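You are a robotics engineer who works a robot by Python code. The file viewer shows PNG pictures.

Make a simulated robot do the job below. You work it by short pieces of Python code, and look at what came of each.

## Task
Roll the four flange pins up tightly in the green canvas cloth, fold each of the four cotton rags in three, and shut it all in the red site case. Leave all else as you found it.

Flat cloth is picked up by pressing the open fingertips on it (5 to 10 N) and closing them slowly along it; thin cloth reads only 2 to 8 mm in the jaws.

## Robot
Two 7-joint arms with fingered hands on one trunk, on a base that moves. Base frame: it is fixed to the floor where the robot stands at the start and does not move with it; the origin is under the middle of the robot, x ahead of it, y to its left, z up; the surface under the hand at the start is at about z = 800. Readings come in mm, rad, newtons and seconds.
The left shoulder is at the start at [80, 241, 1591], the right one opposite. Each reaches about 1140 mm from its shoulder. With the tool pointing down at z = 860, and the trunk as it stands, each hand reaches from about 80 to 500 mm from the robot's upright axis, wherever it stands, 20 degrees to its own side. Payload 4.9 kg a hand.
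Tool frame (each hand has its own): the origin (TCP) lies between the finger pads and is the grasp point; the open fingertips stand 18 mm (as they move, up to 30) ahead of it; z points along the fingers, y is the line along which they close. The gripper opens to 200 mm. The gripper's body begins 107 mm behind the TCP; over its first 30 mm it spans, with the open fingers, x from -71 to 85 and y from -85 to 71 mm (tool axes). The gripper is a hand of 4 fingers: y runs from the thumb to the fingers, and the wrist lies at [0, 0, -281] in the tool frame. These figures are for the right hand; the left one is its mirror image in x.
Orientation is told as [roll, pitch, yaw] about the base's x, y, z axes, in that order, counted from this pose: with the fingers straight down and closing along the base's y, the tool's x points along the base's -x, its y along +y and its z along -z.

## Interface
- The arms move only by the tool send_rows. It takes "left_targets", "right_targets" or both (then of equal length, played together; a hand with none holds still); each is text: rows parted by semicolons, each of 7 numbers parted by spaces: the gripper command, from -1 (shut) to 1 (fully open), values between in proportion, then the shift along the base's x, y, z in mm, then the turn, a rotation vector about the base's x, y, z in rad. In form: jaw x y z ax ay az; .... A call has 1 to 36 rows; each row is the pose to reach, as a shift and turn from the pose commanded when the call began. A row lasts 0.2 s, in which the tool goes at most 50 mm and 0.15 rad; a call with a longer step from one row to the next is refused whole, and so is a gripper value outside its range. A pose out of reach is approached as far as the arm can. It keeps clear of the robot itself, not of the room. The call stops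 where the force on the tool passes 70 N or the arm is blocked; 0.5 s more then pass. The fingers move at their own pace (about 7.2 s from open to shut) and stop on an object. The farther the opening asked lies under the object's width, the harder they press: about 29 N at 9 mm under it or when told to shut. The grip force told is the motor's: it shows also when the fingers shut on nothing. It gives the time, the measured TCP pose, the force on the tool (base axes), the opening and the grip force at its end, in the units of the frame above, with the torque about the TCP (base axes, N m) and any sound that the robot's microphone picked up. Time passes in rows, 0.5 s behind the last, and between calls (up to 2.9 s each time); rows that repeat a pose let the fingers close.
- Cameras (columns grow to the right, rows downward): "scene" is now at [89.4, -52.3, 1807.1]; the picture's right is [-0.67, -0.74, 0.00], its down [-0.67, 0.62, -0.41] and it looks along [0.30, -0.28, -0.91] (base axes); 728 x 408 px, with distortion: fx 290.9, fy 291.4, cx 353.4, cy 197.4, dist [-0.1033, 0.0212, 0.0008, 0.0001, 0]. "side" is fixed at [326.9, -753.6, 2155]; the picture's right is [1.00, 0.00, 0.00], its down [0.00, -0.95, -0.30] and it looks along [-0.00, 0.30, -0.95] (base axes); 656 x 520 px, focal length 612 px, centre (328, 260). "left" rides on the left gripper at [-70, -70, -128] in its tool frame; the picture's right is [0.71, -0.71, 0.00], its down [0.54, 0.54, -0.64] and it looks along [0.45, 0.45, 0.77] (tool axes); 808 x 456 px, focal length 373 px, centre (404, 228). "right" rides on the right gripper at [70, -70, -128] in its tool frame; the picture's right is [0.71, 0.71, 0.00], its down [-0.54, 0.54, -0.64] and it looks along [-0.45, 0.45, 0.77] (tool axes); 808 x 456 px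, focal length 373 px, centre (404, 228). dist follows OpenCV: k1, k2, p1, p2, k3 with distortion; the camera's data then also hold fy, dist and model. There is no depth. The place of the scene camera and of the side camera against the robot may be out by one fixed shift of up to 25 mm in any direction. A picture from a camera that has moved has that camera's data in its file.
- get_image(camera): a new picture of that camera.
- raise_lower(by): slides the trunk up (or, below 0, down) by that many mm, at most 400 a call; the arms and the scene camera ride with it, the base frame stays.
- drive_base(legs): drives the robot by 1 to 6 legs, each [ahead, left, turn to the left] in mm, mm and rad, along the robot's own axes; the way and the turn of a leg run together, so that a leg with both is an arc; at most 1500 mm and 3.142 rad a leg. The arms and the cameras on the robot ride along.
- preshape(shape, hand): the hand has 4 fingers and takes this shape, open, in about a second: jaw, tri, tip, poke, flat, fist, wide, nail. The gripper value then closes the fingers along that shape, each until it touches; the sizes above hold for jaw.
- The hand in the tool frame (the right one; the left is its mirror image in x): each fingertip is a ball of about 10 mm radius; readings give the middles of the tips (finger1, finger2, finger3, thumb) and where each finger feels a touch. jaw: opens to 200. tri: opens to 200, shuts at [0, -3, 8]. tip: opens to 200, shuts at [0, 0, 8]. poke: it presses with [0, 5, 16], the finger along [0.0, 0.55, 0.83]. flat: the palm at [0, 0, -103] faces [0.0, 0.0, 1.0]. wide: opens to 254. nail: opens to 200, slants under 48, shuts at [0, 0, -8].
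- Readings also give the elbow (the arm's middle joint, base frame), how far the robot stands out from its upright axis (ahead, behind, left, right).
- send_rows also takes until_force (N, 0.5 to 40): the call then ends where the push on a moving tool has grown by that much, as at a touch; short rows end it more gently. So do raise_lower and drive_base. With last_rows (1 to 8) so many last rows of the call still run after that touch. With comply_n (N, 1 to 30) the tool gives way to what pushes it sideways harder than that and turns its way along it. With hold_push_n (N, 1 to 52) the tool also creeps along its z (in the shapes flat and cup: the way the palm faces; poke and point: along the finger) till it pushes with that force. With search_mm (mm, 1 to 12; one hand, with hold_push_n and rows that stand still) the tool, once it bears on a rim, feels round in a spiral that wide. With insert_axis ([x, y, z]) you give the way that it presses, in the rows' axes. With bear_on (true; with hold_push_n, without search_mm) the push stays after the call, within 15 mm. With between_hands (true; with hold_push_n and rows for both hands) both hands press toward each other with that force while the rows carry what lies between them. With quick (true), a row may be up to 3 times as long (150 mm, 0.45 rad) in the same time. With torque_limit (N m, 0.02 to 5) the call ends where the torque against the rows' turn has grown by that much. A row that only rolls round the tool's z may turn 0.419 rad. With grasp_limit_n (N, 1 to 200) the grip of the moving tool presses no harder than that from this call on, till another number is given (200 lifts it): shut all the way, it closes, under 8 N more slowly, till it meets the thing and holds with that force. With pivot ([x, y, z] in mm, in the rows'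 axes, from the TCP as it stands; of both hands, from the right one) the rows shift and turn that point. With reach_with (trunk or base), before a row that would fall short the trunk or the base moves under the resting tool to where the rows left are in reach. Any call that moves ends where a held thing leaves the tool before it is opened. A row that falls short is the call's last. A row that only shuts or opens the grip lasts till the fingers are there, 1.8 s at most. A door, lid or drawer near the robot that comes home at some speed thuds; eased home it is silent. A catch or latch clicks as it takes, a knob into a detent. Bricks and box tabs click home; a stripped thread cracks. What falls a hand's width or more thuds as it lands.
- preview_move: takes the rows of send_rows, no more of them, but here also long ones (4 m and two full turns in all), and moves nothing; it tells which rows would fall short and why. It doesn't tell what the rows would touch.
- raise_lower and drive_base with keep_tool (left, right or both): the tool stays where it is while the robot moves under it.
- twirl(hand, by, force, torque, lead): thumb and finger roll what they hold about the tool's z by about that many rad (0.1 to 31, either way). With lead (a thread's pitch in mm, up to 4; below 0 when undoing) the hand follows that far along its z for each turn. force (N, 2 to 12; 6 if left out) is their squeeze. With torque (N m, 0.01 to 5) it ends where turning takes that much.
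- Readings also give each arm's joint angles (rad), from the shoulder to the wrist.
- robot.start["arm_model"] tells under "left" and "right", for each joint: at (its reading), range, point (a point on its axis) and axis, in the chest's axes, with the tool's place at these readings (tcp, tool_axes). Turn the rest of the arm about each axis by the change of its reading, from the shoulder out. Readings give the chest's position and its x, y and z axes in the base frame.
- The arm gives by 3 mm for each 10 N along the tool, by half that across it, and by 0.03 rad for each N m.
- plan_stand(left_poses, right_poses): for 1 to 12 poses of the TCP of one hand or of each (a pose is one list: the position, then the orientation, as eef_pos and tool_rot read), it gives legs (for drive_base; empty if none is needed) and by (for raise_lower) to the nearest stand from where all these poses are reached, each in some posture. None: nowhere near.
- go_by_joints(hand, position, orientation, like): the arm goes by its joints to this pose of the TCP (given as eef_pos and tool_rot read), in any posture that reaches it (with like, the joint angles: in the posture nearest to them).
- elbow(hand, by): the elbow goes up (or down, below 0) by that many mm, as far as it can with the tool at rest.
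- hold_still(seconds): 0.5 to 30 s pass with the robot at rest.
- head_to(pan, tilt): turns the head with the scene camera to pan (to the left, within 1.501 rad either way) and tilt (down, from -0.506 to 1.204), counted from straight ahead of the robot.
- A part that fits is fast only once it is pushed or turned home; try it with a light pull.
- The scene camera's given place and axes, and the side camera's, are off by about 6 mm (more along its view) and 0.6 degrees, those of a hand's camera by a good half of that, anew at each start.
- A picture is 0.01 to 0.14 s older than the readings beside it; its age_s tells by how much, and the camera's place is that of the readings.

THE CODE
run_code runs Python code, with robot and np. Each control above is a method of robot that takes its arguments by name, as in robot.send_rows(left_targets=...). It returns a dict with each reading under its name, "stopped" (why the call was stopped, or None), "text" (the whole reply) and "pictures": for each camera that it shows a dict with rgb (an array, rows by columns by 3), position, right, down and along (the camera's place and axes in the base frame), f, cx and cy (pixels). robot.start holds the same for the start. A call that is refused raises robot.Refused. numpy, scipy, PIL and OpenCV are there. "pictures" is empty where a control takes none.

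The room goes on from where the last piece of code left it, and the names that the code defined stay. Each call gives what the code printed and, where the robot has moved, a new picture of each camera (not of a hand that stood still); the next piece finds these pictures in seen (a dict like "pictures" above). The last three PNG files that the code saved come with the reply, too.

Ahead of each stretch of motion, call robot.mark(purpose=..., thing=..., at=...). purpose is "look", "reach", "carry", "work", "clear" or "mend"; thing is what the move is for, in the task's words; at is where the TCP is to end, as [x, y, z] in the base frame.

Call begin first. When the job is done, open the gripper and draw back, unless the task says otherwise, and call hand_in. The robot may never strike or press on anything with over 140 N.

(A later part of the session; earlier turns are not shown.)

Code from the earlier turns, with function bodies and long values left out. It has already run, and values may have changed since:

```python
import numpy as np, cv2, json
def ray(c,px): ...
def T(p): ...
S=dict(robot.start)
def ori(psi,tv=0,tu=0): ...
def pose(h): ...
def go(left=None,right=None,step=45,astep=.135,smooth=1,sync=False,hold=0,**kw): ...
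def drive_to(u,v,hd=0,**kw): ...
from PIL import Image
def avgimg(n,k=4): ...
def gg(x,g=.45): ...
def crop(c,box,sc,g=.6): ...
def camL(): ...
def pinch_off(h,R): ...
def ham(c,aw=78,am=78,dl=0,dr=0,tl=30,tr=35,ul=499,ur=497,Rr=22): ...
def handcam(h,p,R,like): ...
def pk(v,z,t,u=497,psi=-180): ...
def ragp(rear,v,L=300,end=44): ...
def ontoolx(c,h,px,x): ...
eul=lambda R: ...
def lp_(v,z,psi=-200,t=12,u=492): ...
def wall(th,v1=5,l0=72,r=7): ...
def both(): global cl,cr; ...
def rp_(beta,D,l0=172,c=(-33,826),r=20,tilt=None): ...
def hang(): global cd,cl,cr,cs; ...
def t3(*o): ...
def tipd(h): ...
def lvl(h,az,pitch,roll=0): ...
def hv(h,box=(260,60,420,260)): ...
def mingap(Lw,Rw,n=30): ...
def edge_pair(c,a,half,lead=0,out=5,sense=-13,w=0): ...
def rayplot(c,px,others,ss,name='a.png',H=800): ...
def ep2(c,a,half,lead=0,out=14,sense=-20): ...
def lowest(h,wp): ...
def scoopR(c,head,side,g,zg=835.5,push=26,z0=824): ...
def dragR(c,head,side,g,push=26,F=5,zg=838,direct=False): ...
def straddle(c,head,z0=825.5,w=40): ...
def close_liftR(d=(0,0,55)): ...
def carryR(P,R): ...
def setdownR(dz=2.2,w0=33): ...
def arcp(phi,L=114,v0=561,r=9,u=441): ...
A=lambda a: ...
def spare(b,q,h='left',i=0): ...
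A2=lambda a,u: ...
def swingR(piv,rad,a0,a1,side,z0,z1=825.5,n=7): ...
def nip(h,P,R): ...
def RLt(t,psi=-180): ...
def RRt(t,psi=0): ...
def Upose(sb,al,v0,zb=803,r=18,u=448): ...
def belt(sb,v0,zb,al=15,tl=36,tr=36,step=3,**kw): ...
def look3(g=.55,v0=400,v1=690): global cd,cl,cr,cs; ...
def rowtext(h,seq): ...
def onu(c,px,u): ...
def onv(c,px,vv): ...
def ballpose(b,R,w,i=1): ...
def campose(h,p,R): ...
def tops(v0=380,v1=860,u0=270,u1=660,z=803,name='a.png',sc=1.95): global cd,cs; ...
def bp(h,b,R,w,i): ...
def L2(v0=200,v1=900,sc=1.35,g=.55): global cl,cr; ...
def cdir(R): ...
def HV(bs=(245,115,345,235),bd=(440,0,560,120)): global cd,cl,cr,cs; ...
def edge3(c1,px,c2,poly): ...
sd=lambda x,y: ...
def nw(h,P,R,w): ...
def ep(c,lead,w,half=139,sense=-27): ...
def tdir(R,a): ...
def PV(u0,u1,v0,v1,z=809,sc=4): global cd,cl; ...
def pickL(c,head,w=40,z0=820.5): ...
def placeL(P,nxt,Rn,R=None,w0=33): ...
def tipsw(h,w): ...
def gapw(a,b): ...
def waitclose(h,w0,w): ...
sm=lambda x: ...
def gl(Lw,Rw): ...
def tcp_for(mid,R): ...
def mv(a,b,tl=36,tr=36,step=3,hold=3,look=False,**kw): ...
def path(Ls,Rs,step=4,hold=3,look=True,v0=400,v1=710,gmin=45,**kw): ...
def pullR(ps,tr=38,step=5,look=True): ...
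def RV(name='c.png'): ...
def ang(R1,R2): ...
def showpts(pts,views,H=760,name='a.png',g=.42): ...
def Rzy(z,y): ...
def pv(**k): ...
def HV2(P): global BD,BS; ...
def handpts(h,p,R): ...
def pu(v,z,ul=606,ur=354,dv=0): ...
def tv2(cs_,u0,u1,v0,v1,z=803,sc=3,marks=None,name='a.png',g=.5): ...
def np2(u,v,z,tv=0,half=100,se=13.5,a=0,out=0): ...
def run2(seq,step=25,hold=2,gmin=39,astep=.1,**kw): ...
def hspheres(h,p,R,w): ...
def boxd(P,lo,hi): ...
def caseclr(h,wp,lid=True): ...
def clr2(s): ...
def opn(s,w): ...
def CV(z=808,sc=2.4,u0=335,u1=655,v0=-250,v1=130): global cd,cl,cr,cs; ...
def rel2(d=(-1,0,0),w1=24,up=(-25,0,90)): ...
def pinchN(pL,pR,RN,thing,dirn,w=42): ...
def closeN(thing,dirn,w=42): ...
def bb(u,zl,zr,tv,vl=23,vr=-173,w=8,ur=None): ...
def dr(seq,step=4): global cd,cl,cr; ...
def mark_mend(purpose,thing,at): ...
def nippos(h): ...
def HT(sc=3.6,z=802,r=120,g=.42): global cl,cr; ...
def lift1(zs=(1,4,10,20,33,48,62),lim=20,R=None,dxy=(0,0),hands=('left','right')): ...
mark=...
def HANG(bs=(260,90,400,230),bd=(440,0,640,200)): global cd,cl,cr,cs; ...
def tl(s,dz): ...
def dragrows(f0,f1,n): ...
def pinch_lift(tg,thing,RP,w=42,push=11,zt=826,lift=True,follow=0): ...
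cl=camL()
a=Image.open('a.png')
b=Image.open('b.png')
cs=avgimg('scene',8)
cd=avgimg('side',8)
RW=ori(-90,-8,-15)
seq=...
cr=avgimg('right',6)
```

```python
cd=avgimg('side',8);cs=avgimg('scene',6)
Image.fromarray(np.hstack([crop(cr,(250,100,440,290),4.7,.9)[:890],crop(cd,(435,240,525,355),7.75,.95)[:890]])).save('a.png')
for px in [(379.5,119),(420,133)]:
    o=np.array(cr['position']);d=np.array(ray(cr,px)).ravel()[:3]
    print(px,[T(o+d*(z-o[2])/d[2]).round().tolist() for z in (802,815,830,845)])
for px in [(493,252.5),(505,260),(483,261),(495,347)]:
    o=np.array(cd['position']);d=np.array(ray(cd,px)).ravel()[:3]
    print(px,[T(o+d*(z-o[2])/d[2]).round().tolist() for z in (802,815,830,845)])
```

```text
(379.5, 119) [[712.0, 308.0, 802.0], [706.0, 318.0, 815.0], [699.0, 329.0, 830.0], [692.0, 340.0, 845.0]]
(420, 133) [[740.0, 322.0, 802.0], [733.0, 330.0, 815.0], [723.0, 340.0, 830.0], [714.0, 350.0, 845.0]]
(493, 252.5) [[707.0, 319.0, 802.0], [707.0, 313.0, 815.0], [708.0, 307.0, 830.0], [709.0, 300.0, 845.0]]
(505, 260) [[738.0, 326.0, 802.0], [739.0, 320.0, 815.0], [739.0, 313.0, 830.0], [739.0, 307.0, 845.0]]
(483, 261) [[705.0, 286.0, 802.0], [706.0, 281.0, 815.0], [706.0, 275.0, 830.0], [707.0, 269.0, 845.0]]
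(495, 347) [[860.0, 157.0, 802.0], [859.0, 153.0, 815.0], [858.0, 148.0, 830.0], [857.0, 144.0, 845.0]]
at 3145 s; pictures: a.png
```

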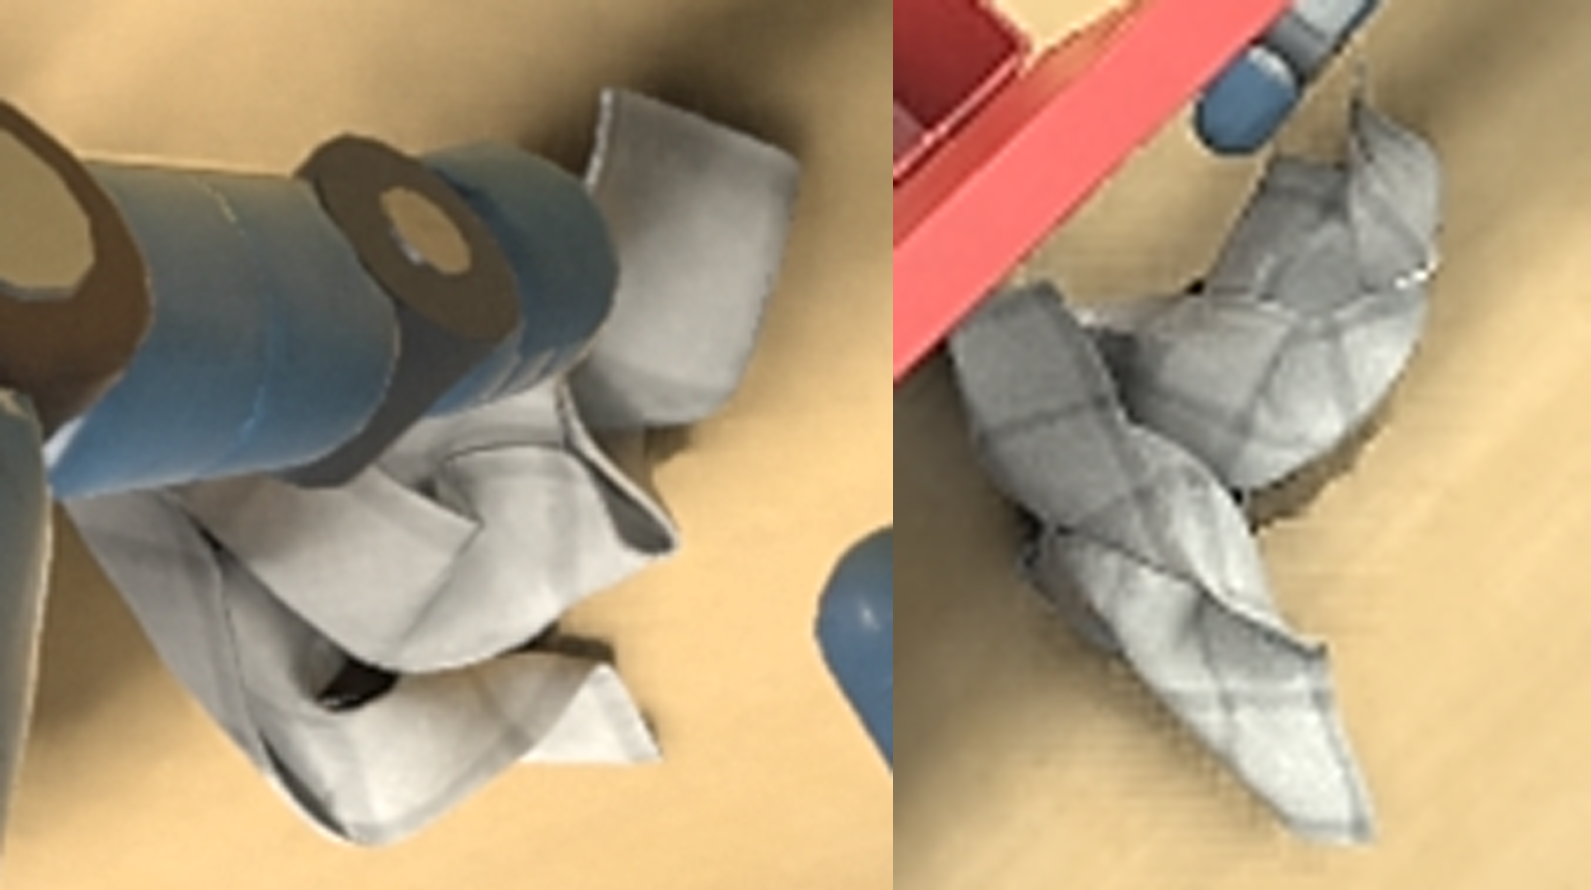

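```python
RW=ori(-54,0,0);PW=np.array([724.,314])
for z in (880,850,819):
    wp=(np.r_[PW,z],RW,40);print(z,{k:round(v) for k,v in caseclr('right',wp).items() if v<150})
wps=[(np.array([712.,345,895]),ori(-68,-4,-8),40),(np.r_[PW+[0,4],858],RW,40),(np.r_[PW,817],RW,40)]
print([{k:round(v) for k,v in caseclr('right',s).items() if v<100} for s in wps])
print(pv(right=wps))
```

```text
880 {'back': 32, 'left': 32, 'floor': 101, 'roll': 94, 'lid': 20, 'skirt': 21}
850 {'back': 29, 'left': 29, 'floor': 78, 'roll': 75, 'lid': 23, 'skirt': 24}
819 {'back': 29, 'left': 29, 'floor': 58, 'roll': 62, 'lid': 26, 'skirt': 28}
[{'back': 85, 'left': 85, 'lid': 53, 'skirt': 53}, {'back': 32, 'left': 32, 'floor': 86, 'roll': 81, 'lid': 25, 'skirt': 26}, {'back': 29, 'left': 29, 'floor': 57, 'roll': 62, 'lid': 26, 'skirt': 28}]
OK
at 3145 s; pictures: scene, side
```

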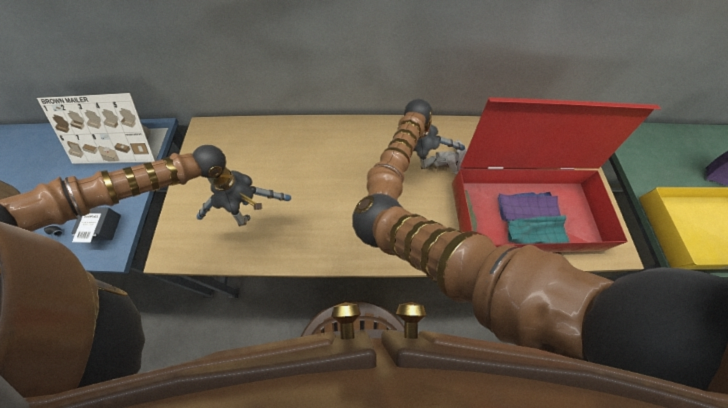

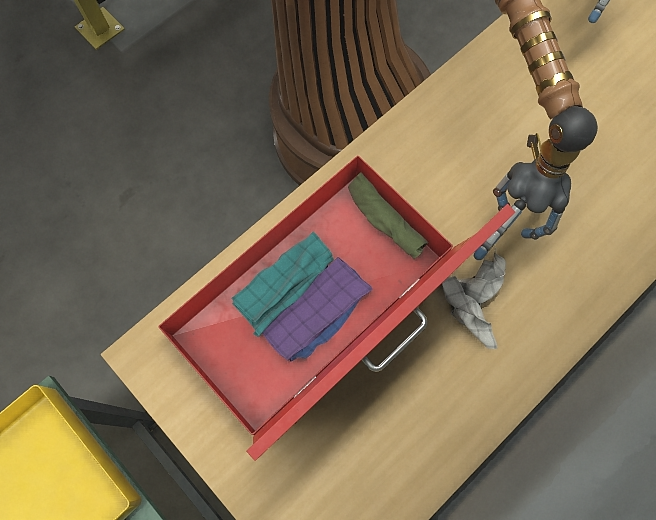

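```python
go(right=wps[:2],step=25,quiet=True)
print(T(S['right_force']))
HT(r=110,sc=3.9,z=810,g=.8)
Image.fromarray(crop(cr,(240,60,560,300),4,.9)).save('b.png')
```

```text
[-0.3  1.   0. ]
at 3147 s; pictures: scene, right, side, a.png, b.png
```

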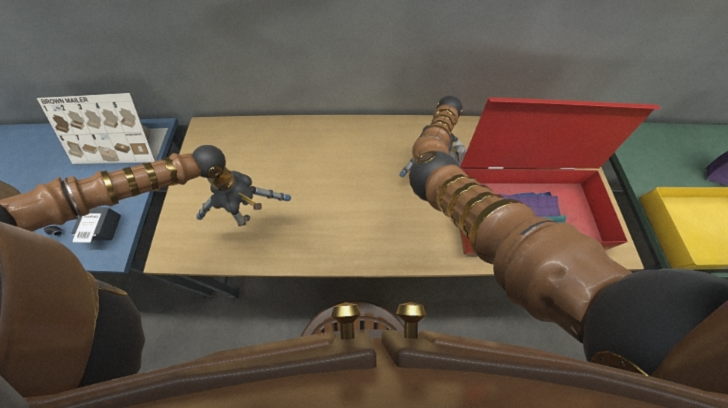

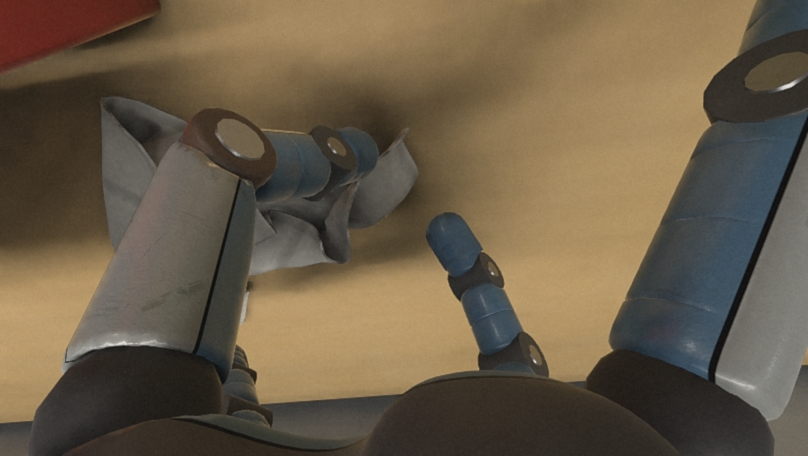

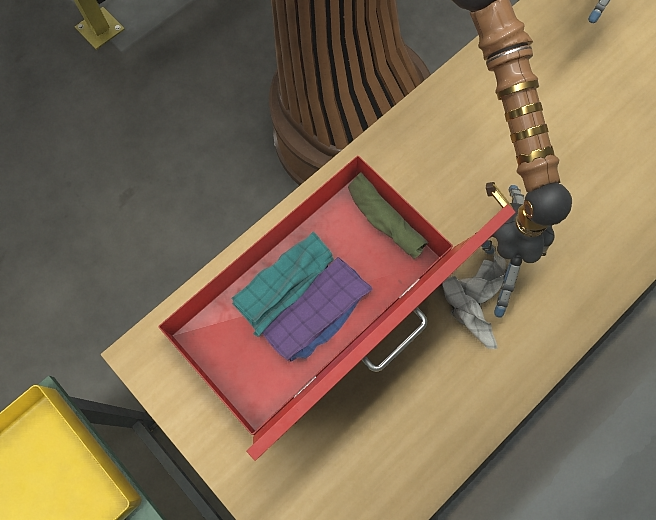

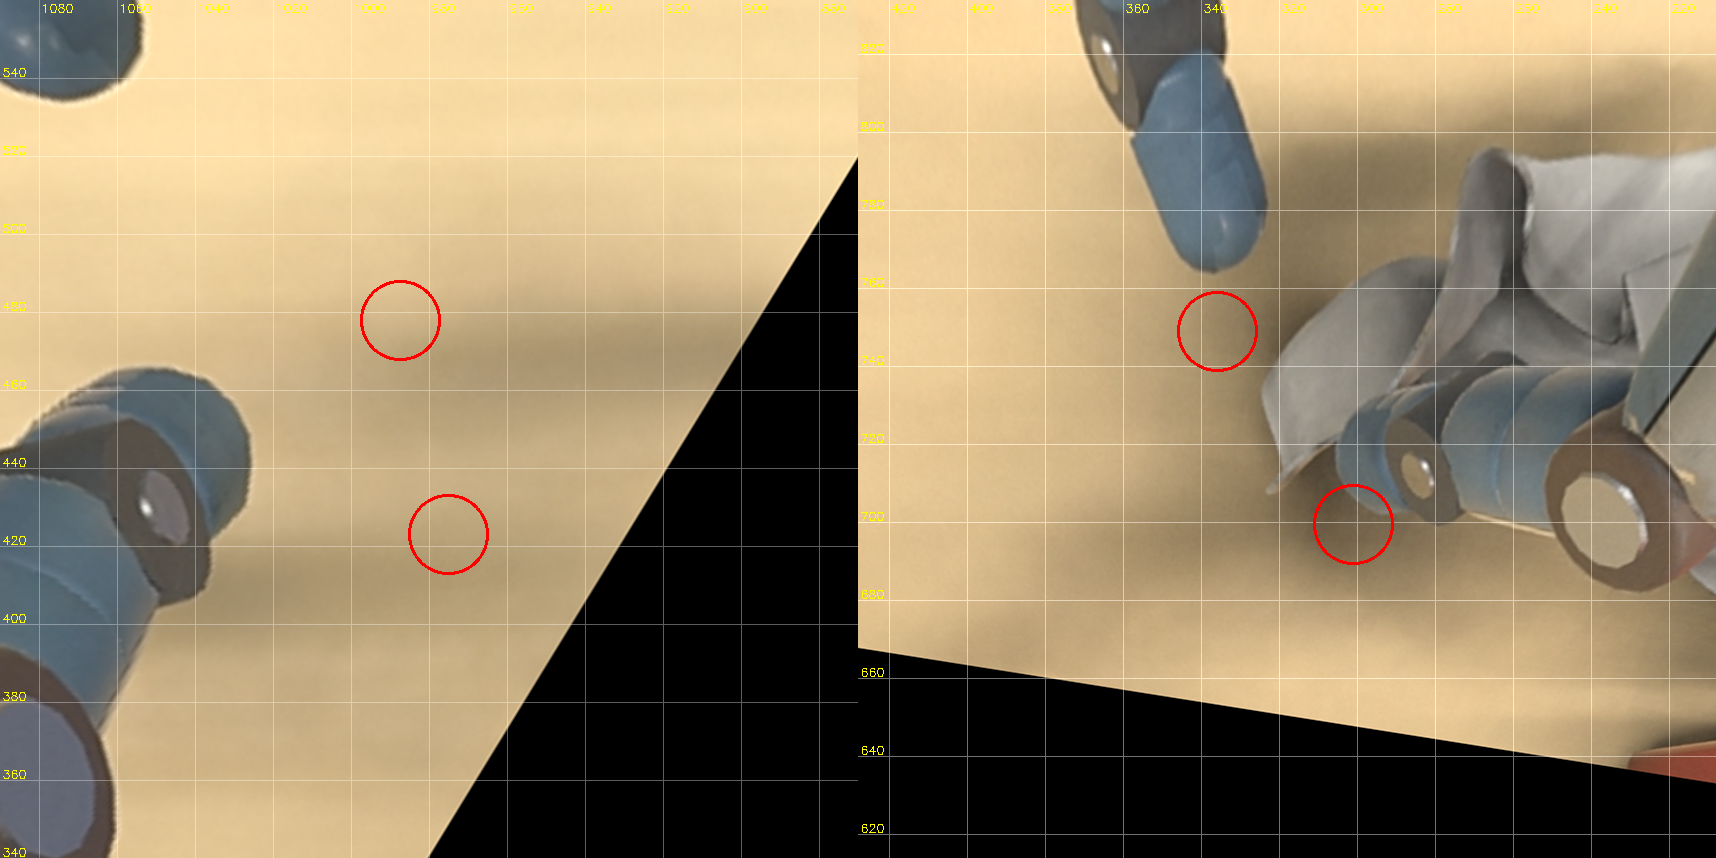

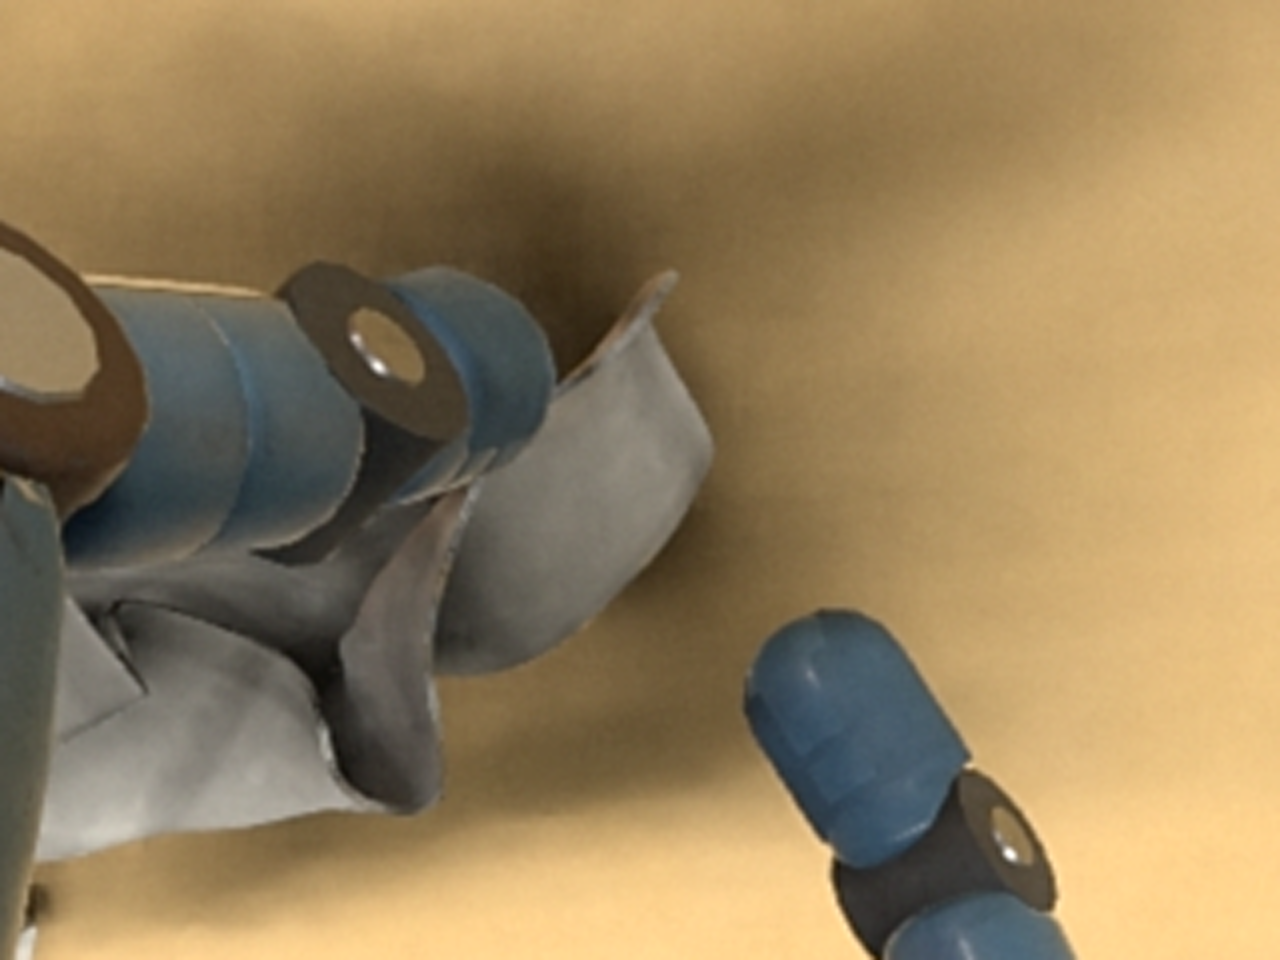

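```python
PW=np.array([724.,312])
ok=pinch_lift({'right':(PW,RW,(1,0))},'white cotton rag',RW,w=40,push=7,zt=826,lift=False)
print(ok)
if ok:
    mark('carry','white cotton rag',[720,330,875]);lift1(zs=(1,4,10,20,33,46),R=RW,dxy=(-3,14),hands=('right',))
cr=avgimg('right',4);Image.fromarray(crop(cr,(100,0,660,400),2.6,.9)).save('b.png')
```

```text
{'right': (np.float64(819.1), np.float64(8.2))}
  > left_mean force: [-0.45, 0.82, -1.0]
  > right_mean force: [-0.09, -0.89, 7.35]
  > right_touch: [-, [0.9, 9.8, 21.8], -, [1.1, -12.2, 22.4]]
  > right joints allow a turn about the tool's z of: [4.014, -2.094]
right T [725.  311.1 821.8] psi,tv,tu [-53.9  -0.3   0.1] F [ 0.8 -0.8  7.3] w 0.0 g 7.2 q [-0.23, 0.83, 1.24, 0.58, -0.87, -1.12, -1.01]
t 3154.0 stand [ -45.6  609.5    0.2 1600.6]
right [[114.3, -0.4, 7.0], [-0.1, 8.5, 11.4], [-115.8, -0.1, 6.3], [-0.6, -9.8, 11.5]]
tipd [18.3]
True
tipd [18.3]
at 3158 s; pictures: scene, right, side, b.png
```

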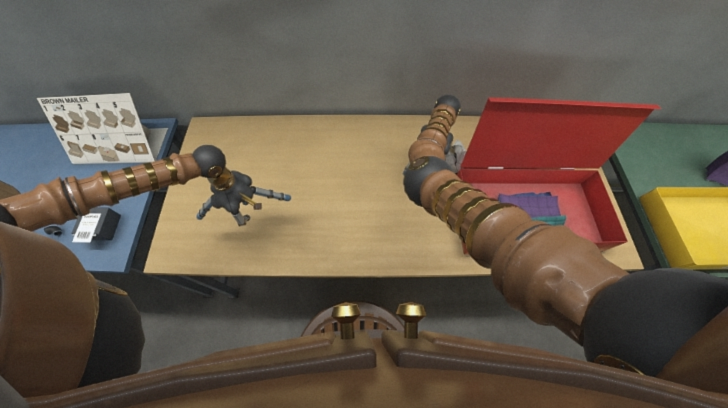

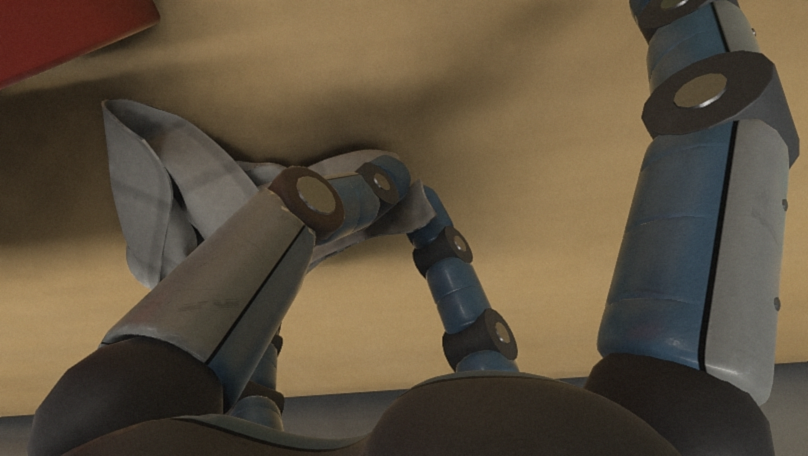

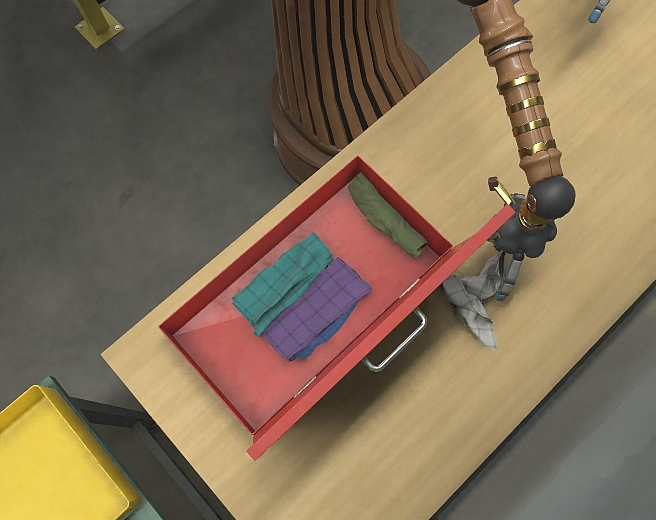

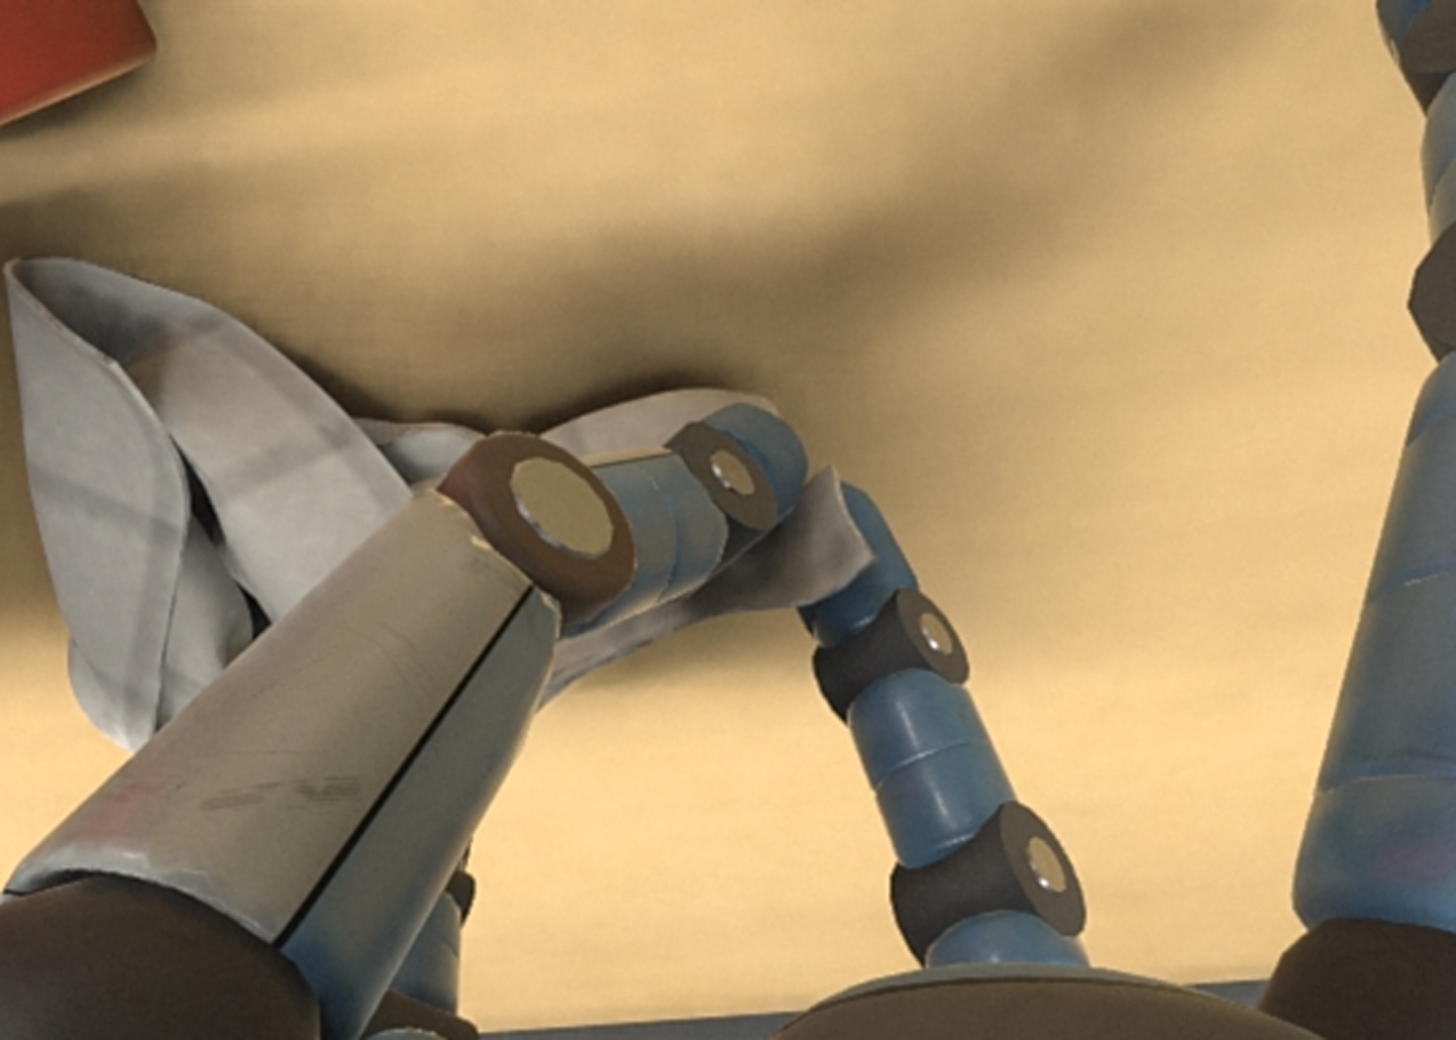

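```python
wps=[nip('right',(715,385,925),ori(-56,-3,-3)),nip('right',(680,480,1030),ori(-62,-8,0)),nip('right',(620,570,1150),ori(-70,-14,0)),nip('right',(570,610,1250),ori(-76.5,-20,0))]
print([{k:round(v) for k,v in caseclr('right',s).items() if v<100} for s in wps],pv(right=wps))
mark('carry','white cotton rag',[570,610,1255])
go(right=wps,step=32,quiet=True,hold=2)
print(tipd('right'))
cs=avgimg('scene',5);cd=avgimg('side',5);cl=camL();cr=avgimg('right',3)
Image.fromarray(np.hstack([gg(cl['rgb'],.8),gg(cr['rgb'],.8)])).save('b.png')
Image.fromarray(np.hstack([crop(cs,(270,70,410,210),5.5,.8),crop(cd,(456,0,656,200),3.85,.8)])).save('a.png')
```

```text
[{'lid': 80, 'skirt': 81}, {}, {}, {}] OK
19.1
at 3174 s; pictures: scene, right, side, b.png, a.png
```

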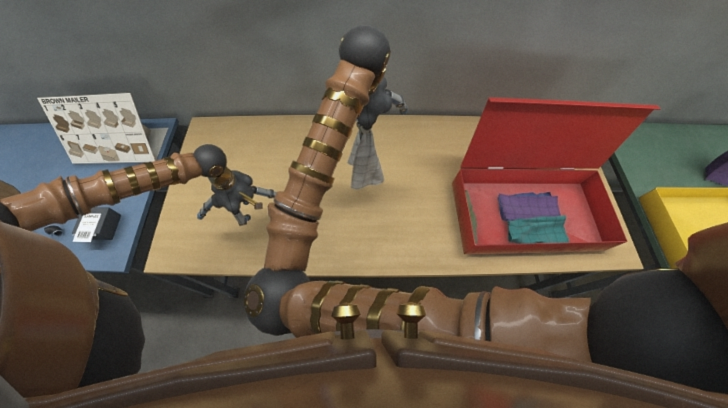

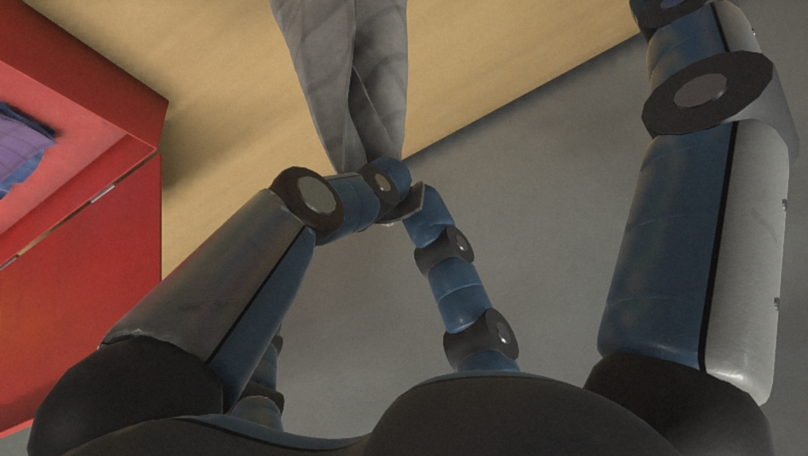

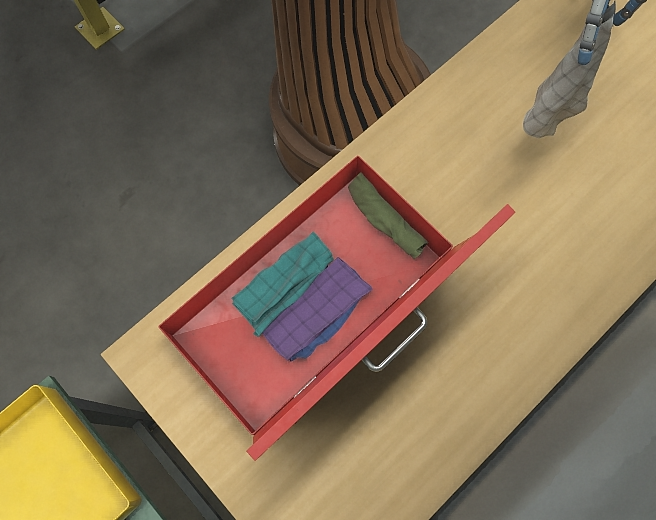

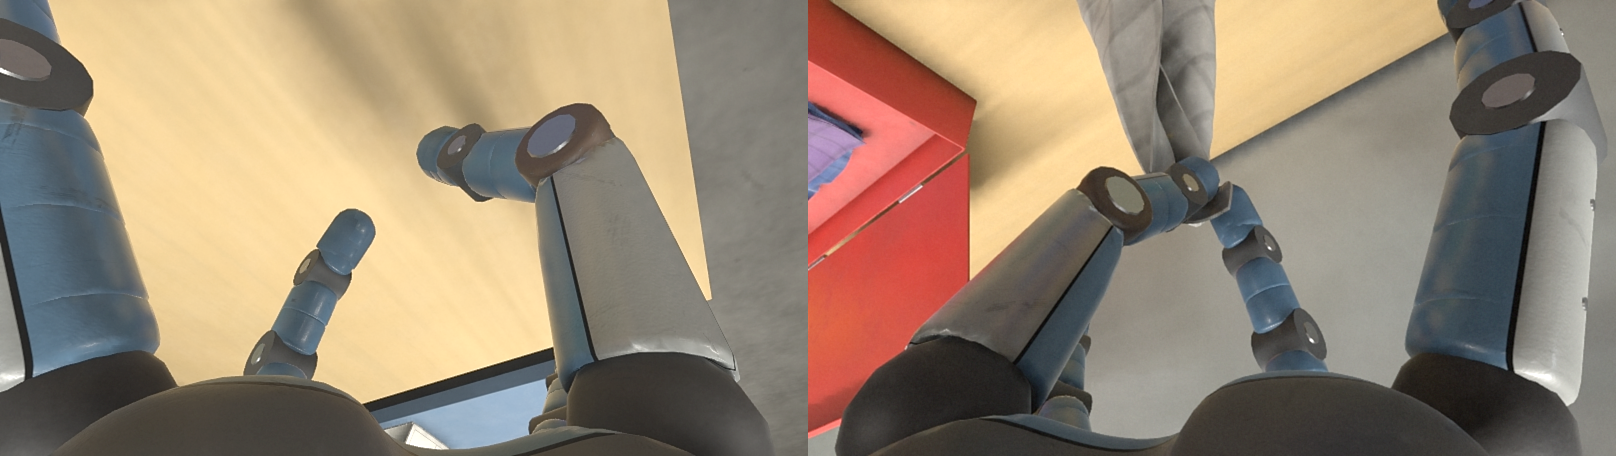

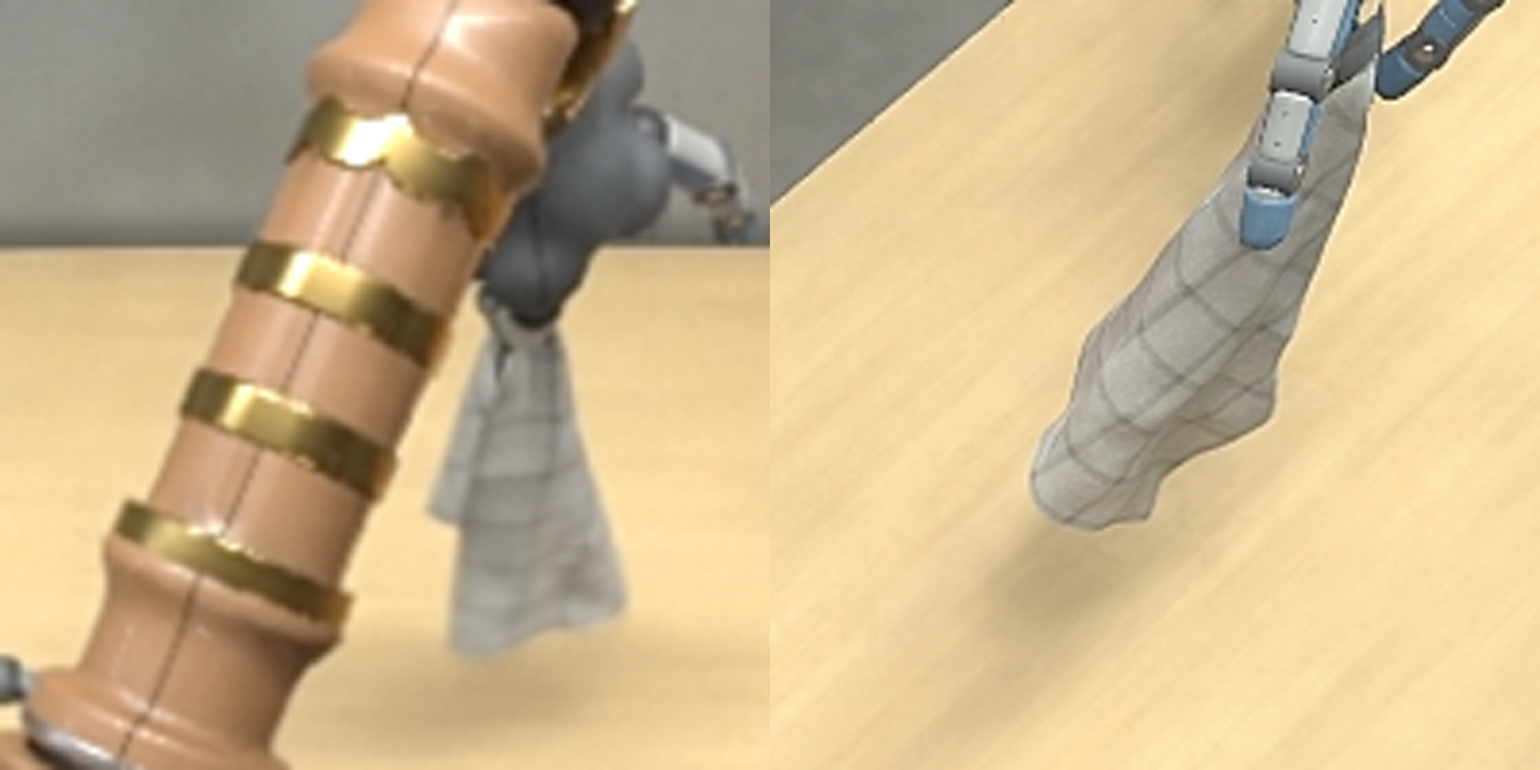

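```python
cs=avgimg('scene',12);cd=avgimg('side',10)
Image.fromarray(np.hstack([crop(cs,(335,115,400,200),10,.9),crop(cd,(510,30,620,145),850/115,.9)[:850]])).save('a.png')
for px in [(348.5,163),(352.2,189),(383.5,181)]:
    o=np.array(cs['position']);d=np.array(ray(cs,px)).ravel()[:3]
    print(px,[T(o+d*(z-o[2])/d[2]).round().tolist() for z in (880,920,960,1000,1040)])
for px in [(587.2,107.8),(554,135),(526,128),(538,92)]:
    o=np.array(cd['position']);d=np.array(ray(cd,px)).ravel()[:3]
    print(px,[T(o+d*(z-o[2])/d[2]).round().tolist() for z in (880,920,960,1000,1040)])
print(nippos('right'))
```

```text
(348.5, 163) [[683.0, 643.0, 880.0], [656.0, 642.0, 920.0], [630.0, 642.0, 960.0], [603.0, 641.0, 1000.0], [576.0, 640.0, 1040.0]]
(352.2, 189) [[568.0, 628.0, 880.0], [547.0, 628.0, 920.0], [525.0, 628.0, 960.0], [503.0, 628.0, 1000.0], [482.0, 627.0, 1040.0]]
(383.5, 181) [[603.0, 511.0, 880.0], [580.0, 516.0, 920.0], [557.0, 521.0, 960.0], [534.0, 525.0, 1000.0], [511.0, 530.0, 1040.0]]
(587.2, 107.8) [[619.0, 719.0, 880.0], [624.0, 688.0, 920.0], [629.0, 658.0, 960.0], [633.0, 627.0, 1000.0], [638.0, 596.0, 1040.0]]
(554, 135) [[613.0, 606.0, 880.0], [617.0, 578.0, 920.0], [622.0, 551.0, 960.0], [627.0, 524.0, 1000.0], [632.0, 497.0, 1040.0]]
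(526, 128) [[555.0, 572.0, 880.0], [562.0, 546.0, 920.0], [569.0, 519.0, 960.0], [575.0, 493.0, 1000.0], [582.0, 467.0, 1040.0]]
(538, 92) [[510.0, 666.0, 880.0], [519.0, 637.0, 920.0], [527.0, 608.0, 960.0], [535.0, 579.0, 1000.0], [543.0, 550.0, 1040.0]]
[ 570.3  611.1 1250. ]
at 3176 s; pictures: a.png
```

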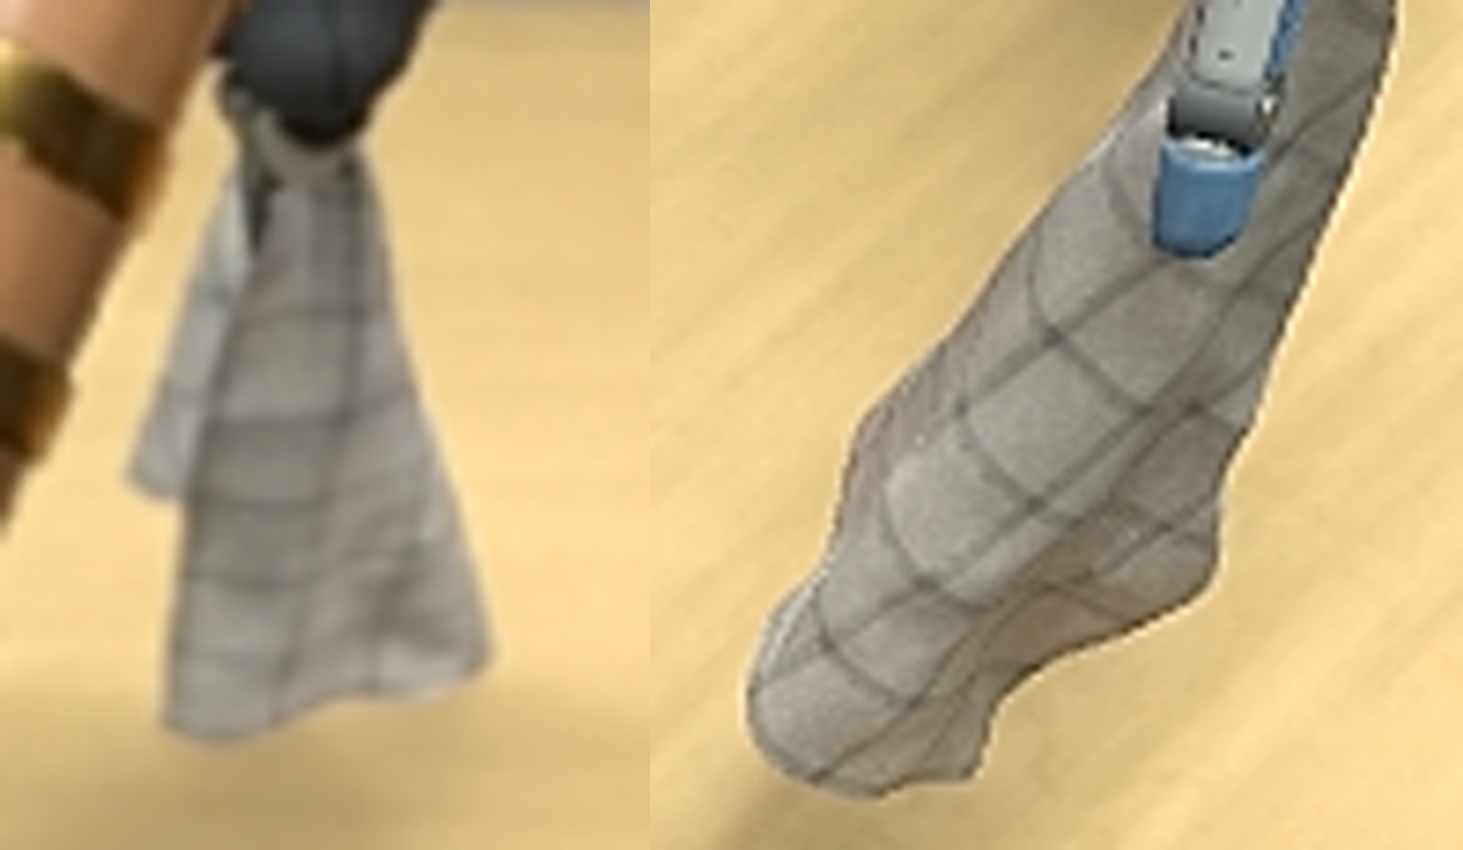

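```python
RG=ori(-90,0,-72)
wps=[(np.array([510.,900,1000]),ori(-84,0,-35),40),(np.array([575.,765,1005]),RG,44)]
pr=(T(pose('right')[0]),pose('right')[1],0)
print(min(mingap(wps,[pr,pr])),pv(left=wps))
mark('reach','white cotton rag',[590,650,1000])
go(left=wps,step=40,quiet=True)
cl=camL()
Image.fromarray(gg(cv2.resize(cl['rgb'],None,fx=2.2,fy=2.2,interpolation=cv2.INTER_CUBIC),.8)).save('a.png')
```

```text
(101, 287) OK
at 3179 s; pictures: scene, left, side, a.png
```

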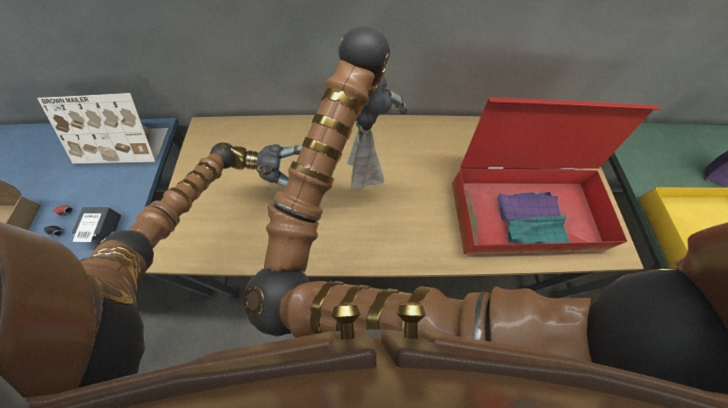

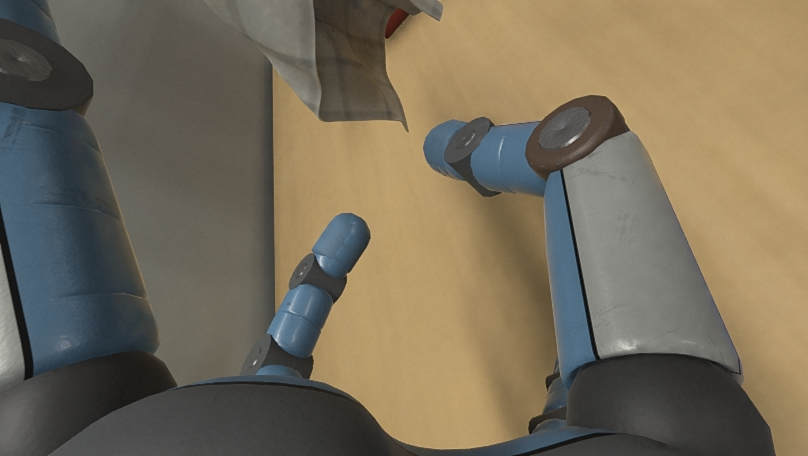

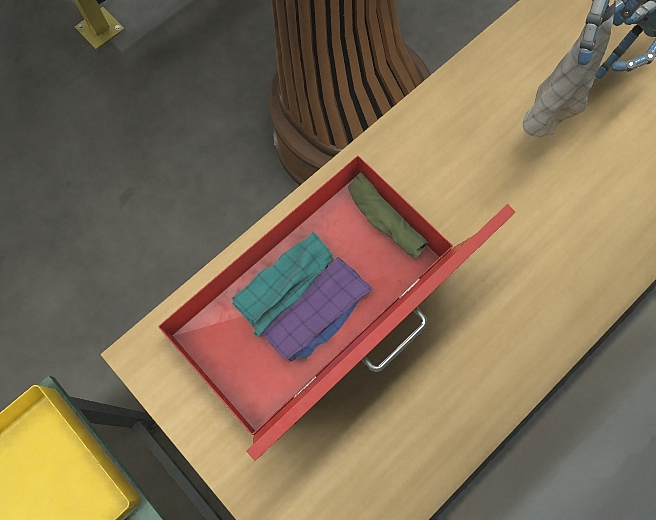

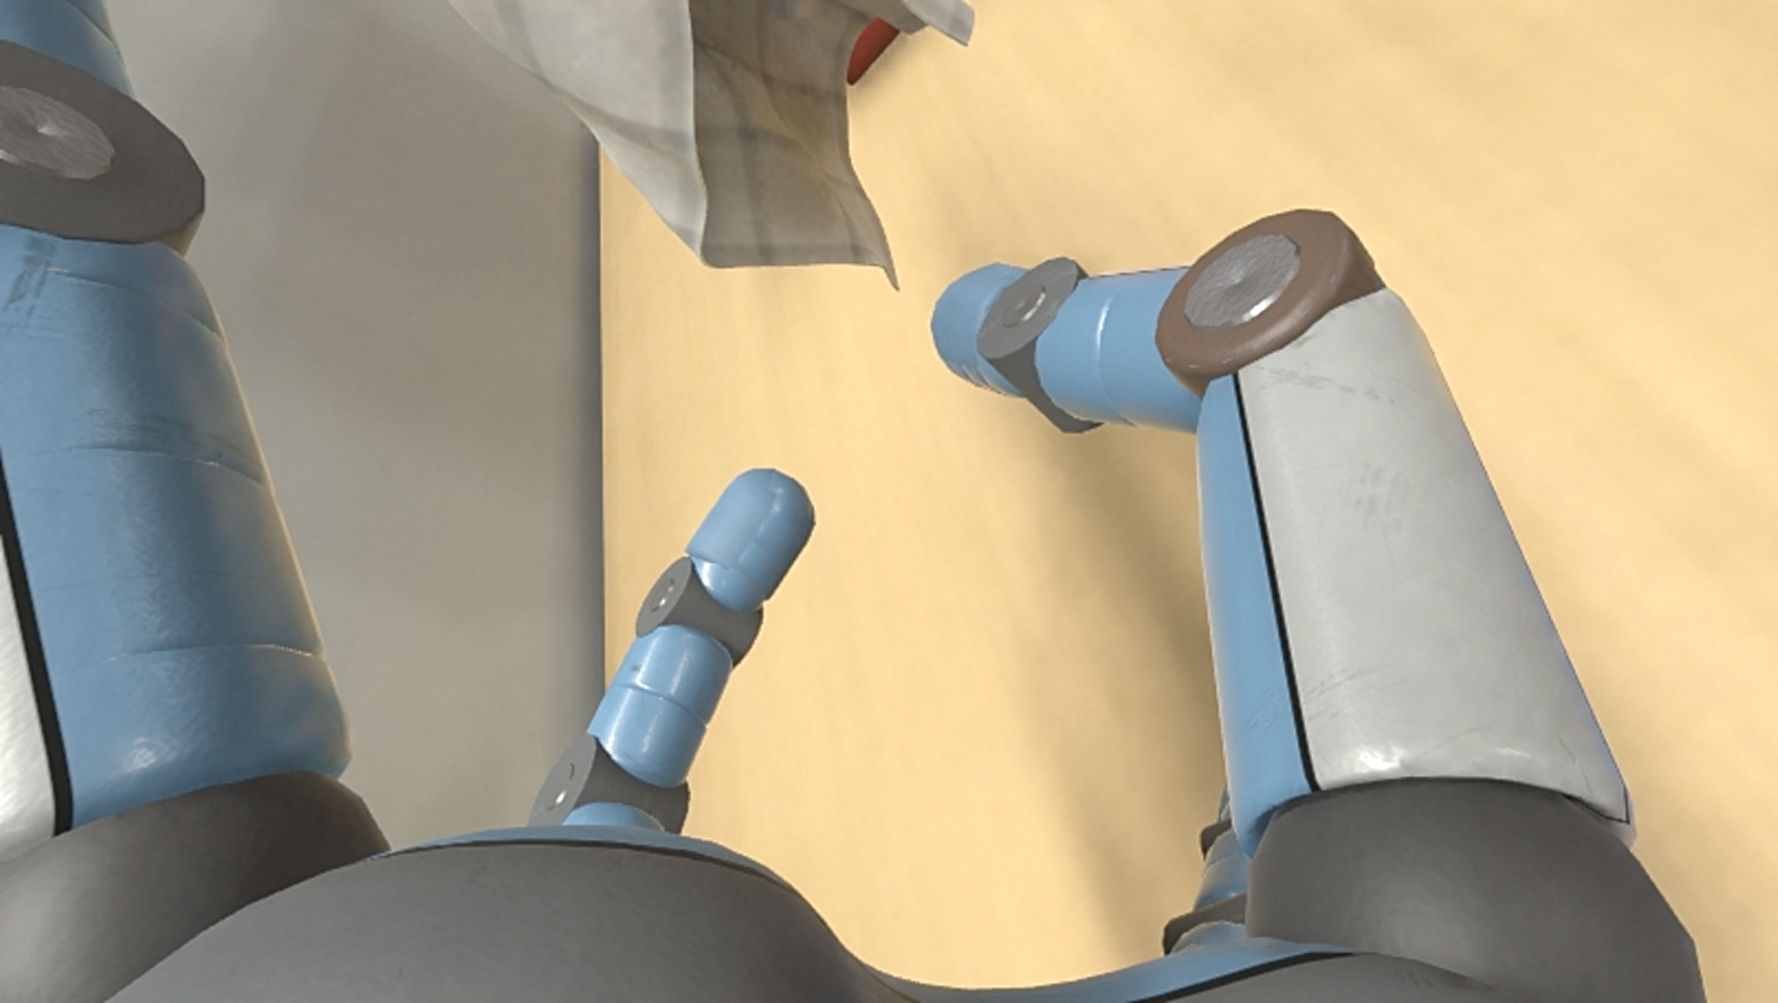

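```python
def rz(c,px,zs=(860,880,900,920,940,960,980,1000,1020)):
    o=np.array(c['position']);d=np.array(ray(c,px)).ravel()[:3]
    print(px,[T(o+d*(z-o[2])/d[2]).round().astype(int).tolist() for z in zs])
for px in [(408,132),(320,120),(441,19),(442,4)]: rz(cl,px)
print(T(cl['position']))
cs=avgimg('scene',8)
t3((cl,(441,19)),(cs,(351.7,187.5)));t3((cl,(320,120)),(cs,(348.3,162.5)))
```

```text
(408, 132) [[621, 544, 860], [612, 570, 880], [603, 595, 900], [593, 621, 920], [584, 646, 940], [575, 672, 960], [565, 697, 980], [556, 723, 1000], [547, 748, 1020]]
(320, 120) [[750, 379, 860], [731, 417, 880], [711, 456, 900], [691, 495, 920], [672, 534, 940], [652, 572, 960], [633, 611, 980], [613, 650, 1000], [593, 688, 1020]]
(441, 19) [[530, 429, 860], [528, 464, 880], [526, 499, 900], [524, 533, 920], [522, 568, 940], [520, 603, 960], [517, 637, 980], [515, 672, 1000], [513, 707, 1020]]
(442, 4) [[520, 407, 860], [518, 444, 880], [517, 480, 900], [516, 517, 920], [515, 553, 940], [513, 589, 960], [512, 626, 980], [511, 662, 1000], [510, 699, 1020]]
[ 504.1  864.2 1110.9]
[520. 629. 977.] [1.9, 1.9]
[614. 642. 994.] [3.8, 3.8]
at 3179 s; pictures: none, as the robot has not moved
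```

```python
RG=ori(-90,0,-75)
wps=[(np.array([520.,705,1012]),RG,44)]
print(min(mingap(wps,[pr])),pv(left=wps))
go(left=wps,step=30,quiet=True,hold=2)
cl=camL();cs=avgimg('scene',6)
Image.fromarray(gg(cv2.resize(cl['rgb'],None,fx=2.2,fy=2.2,interpolation=cv2.INTER_CUBIC),.8)).save('a.png')
```

```text
(83, 263) OK
at 3183 s; pictures: scene, left, side, a.png
```

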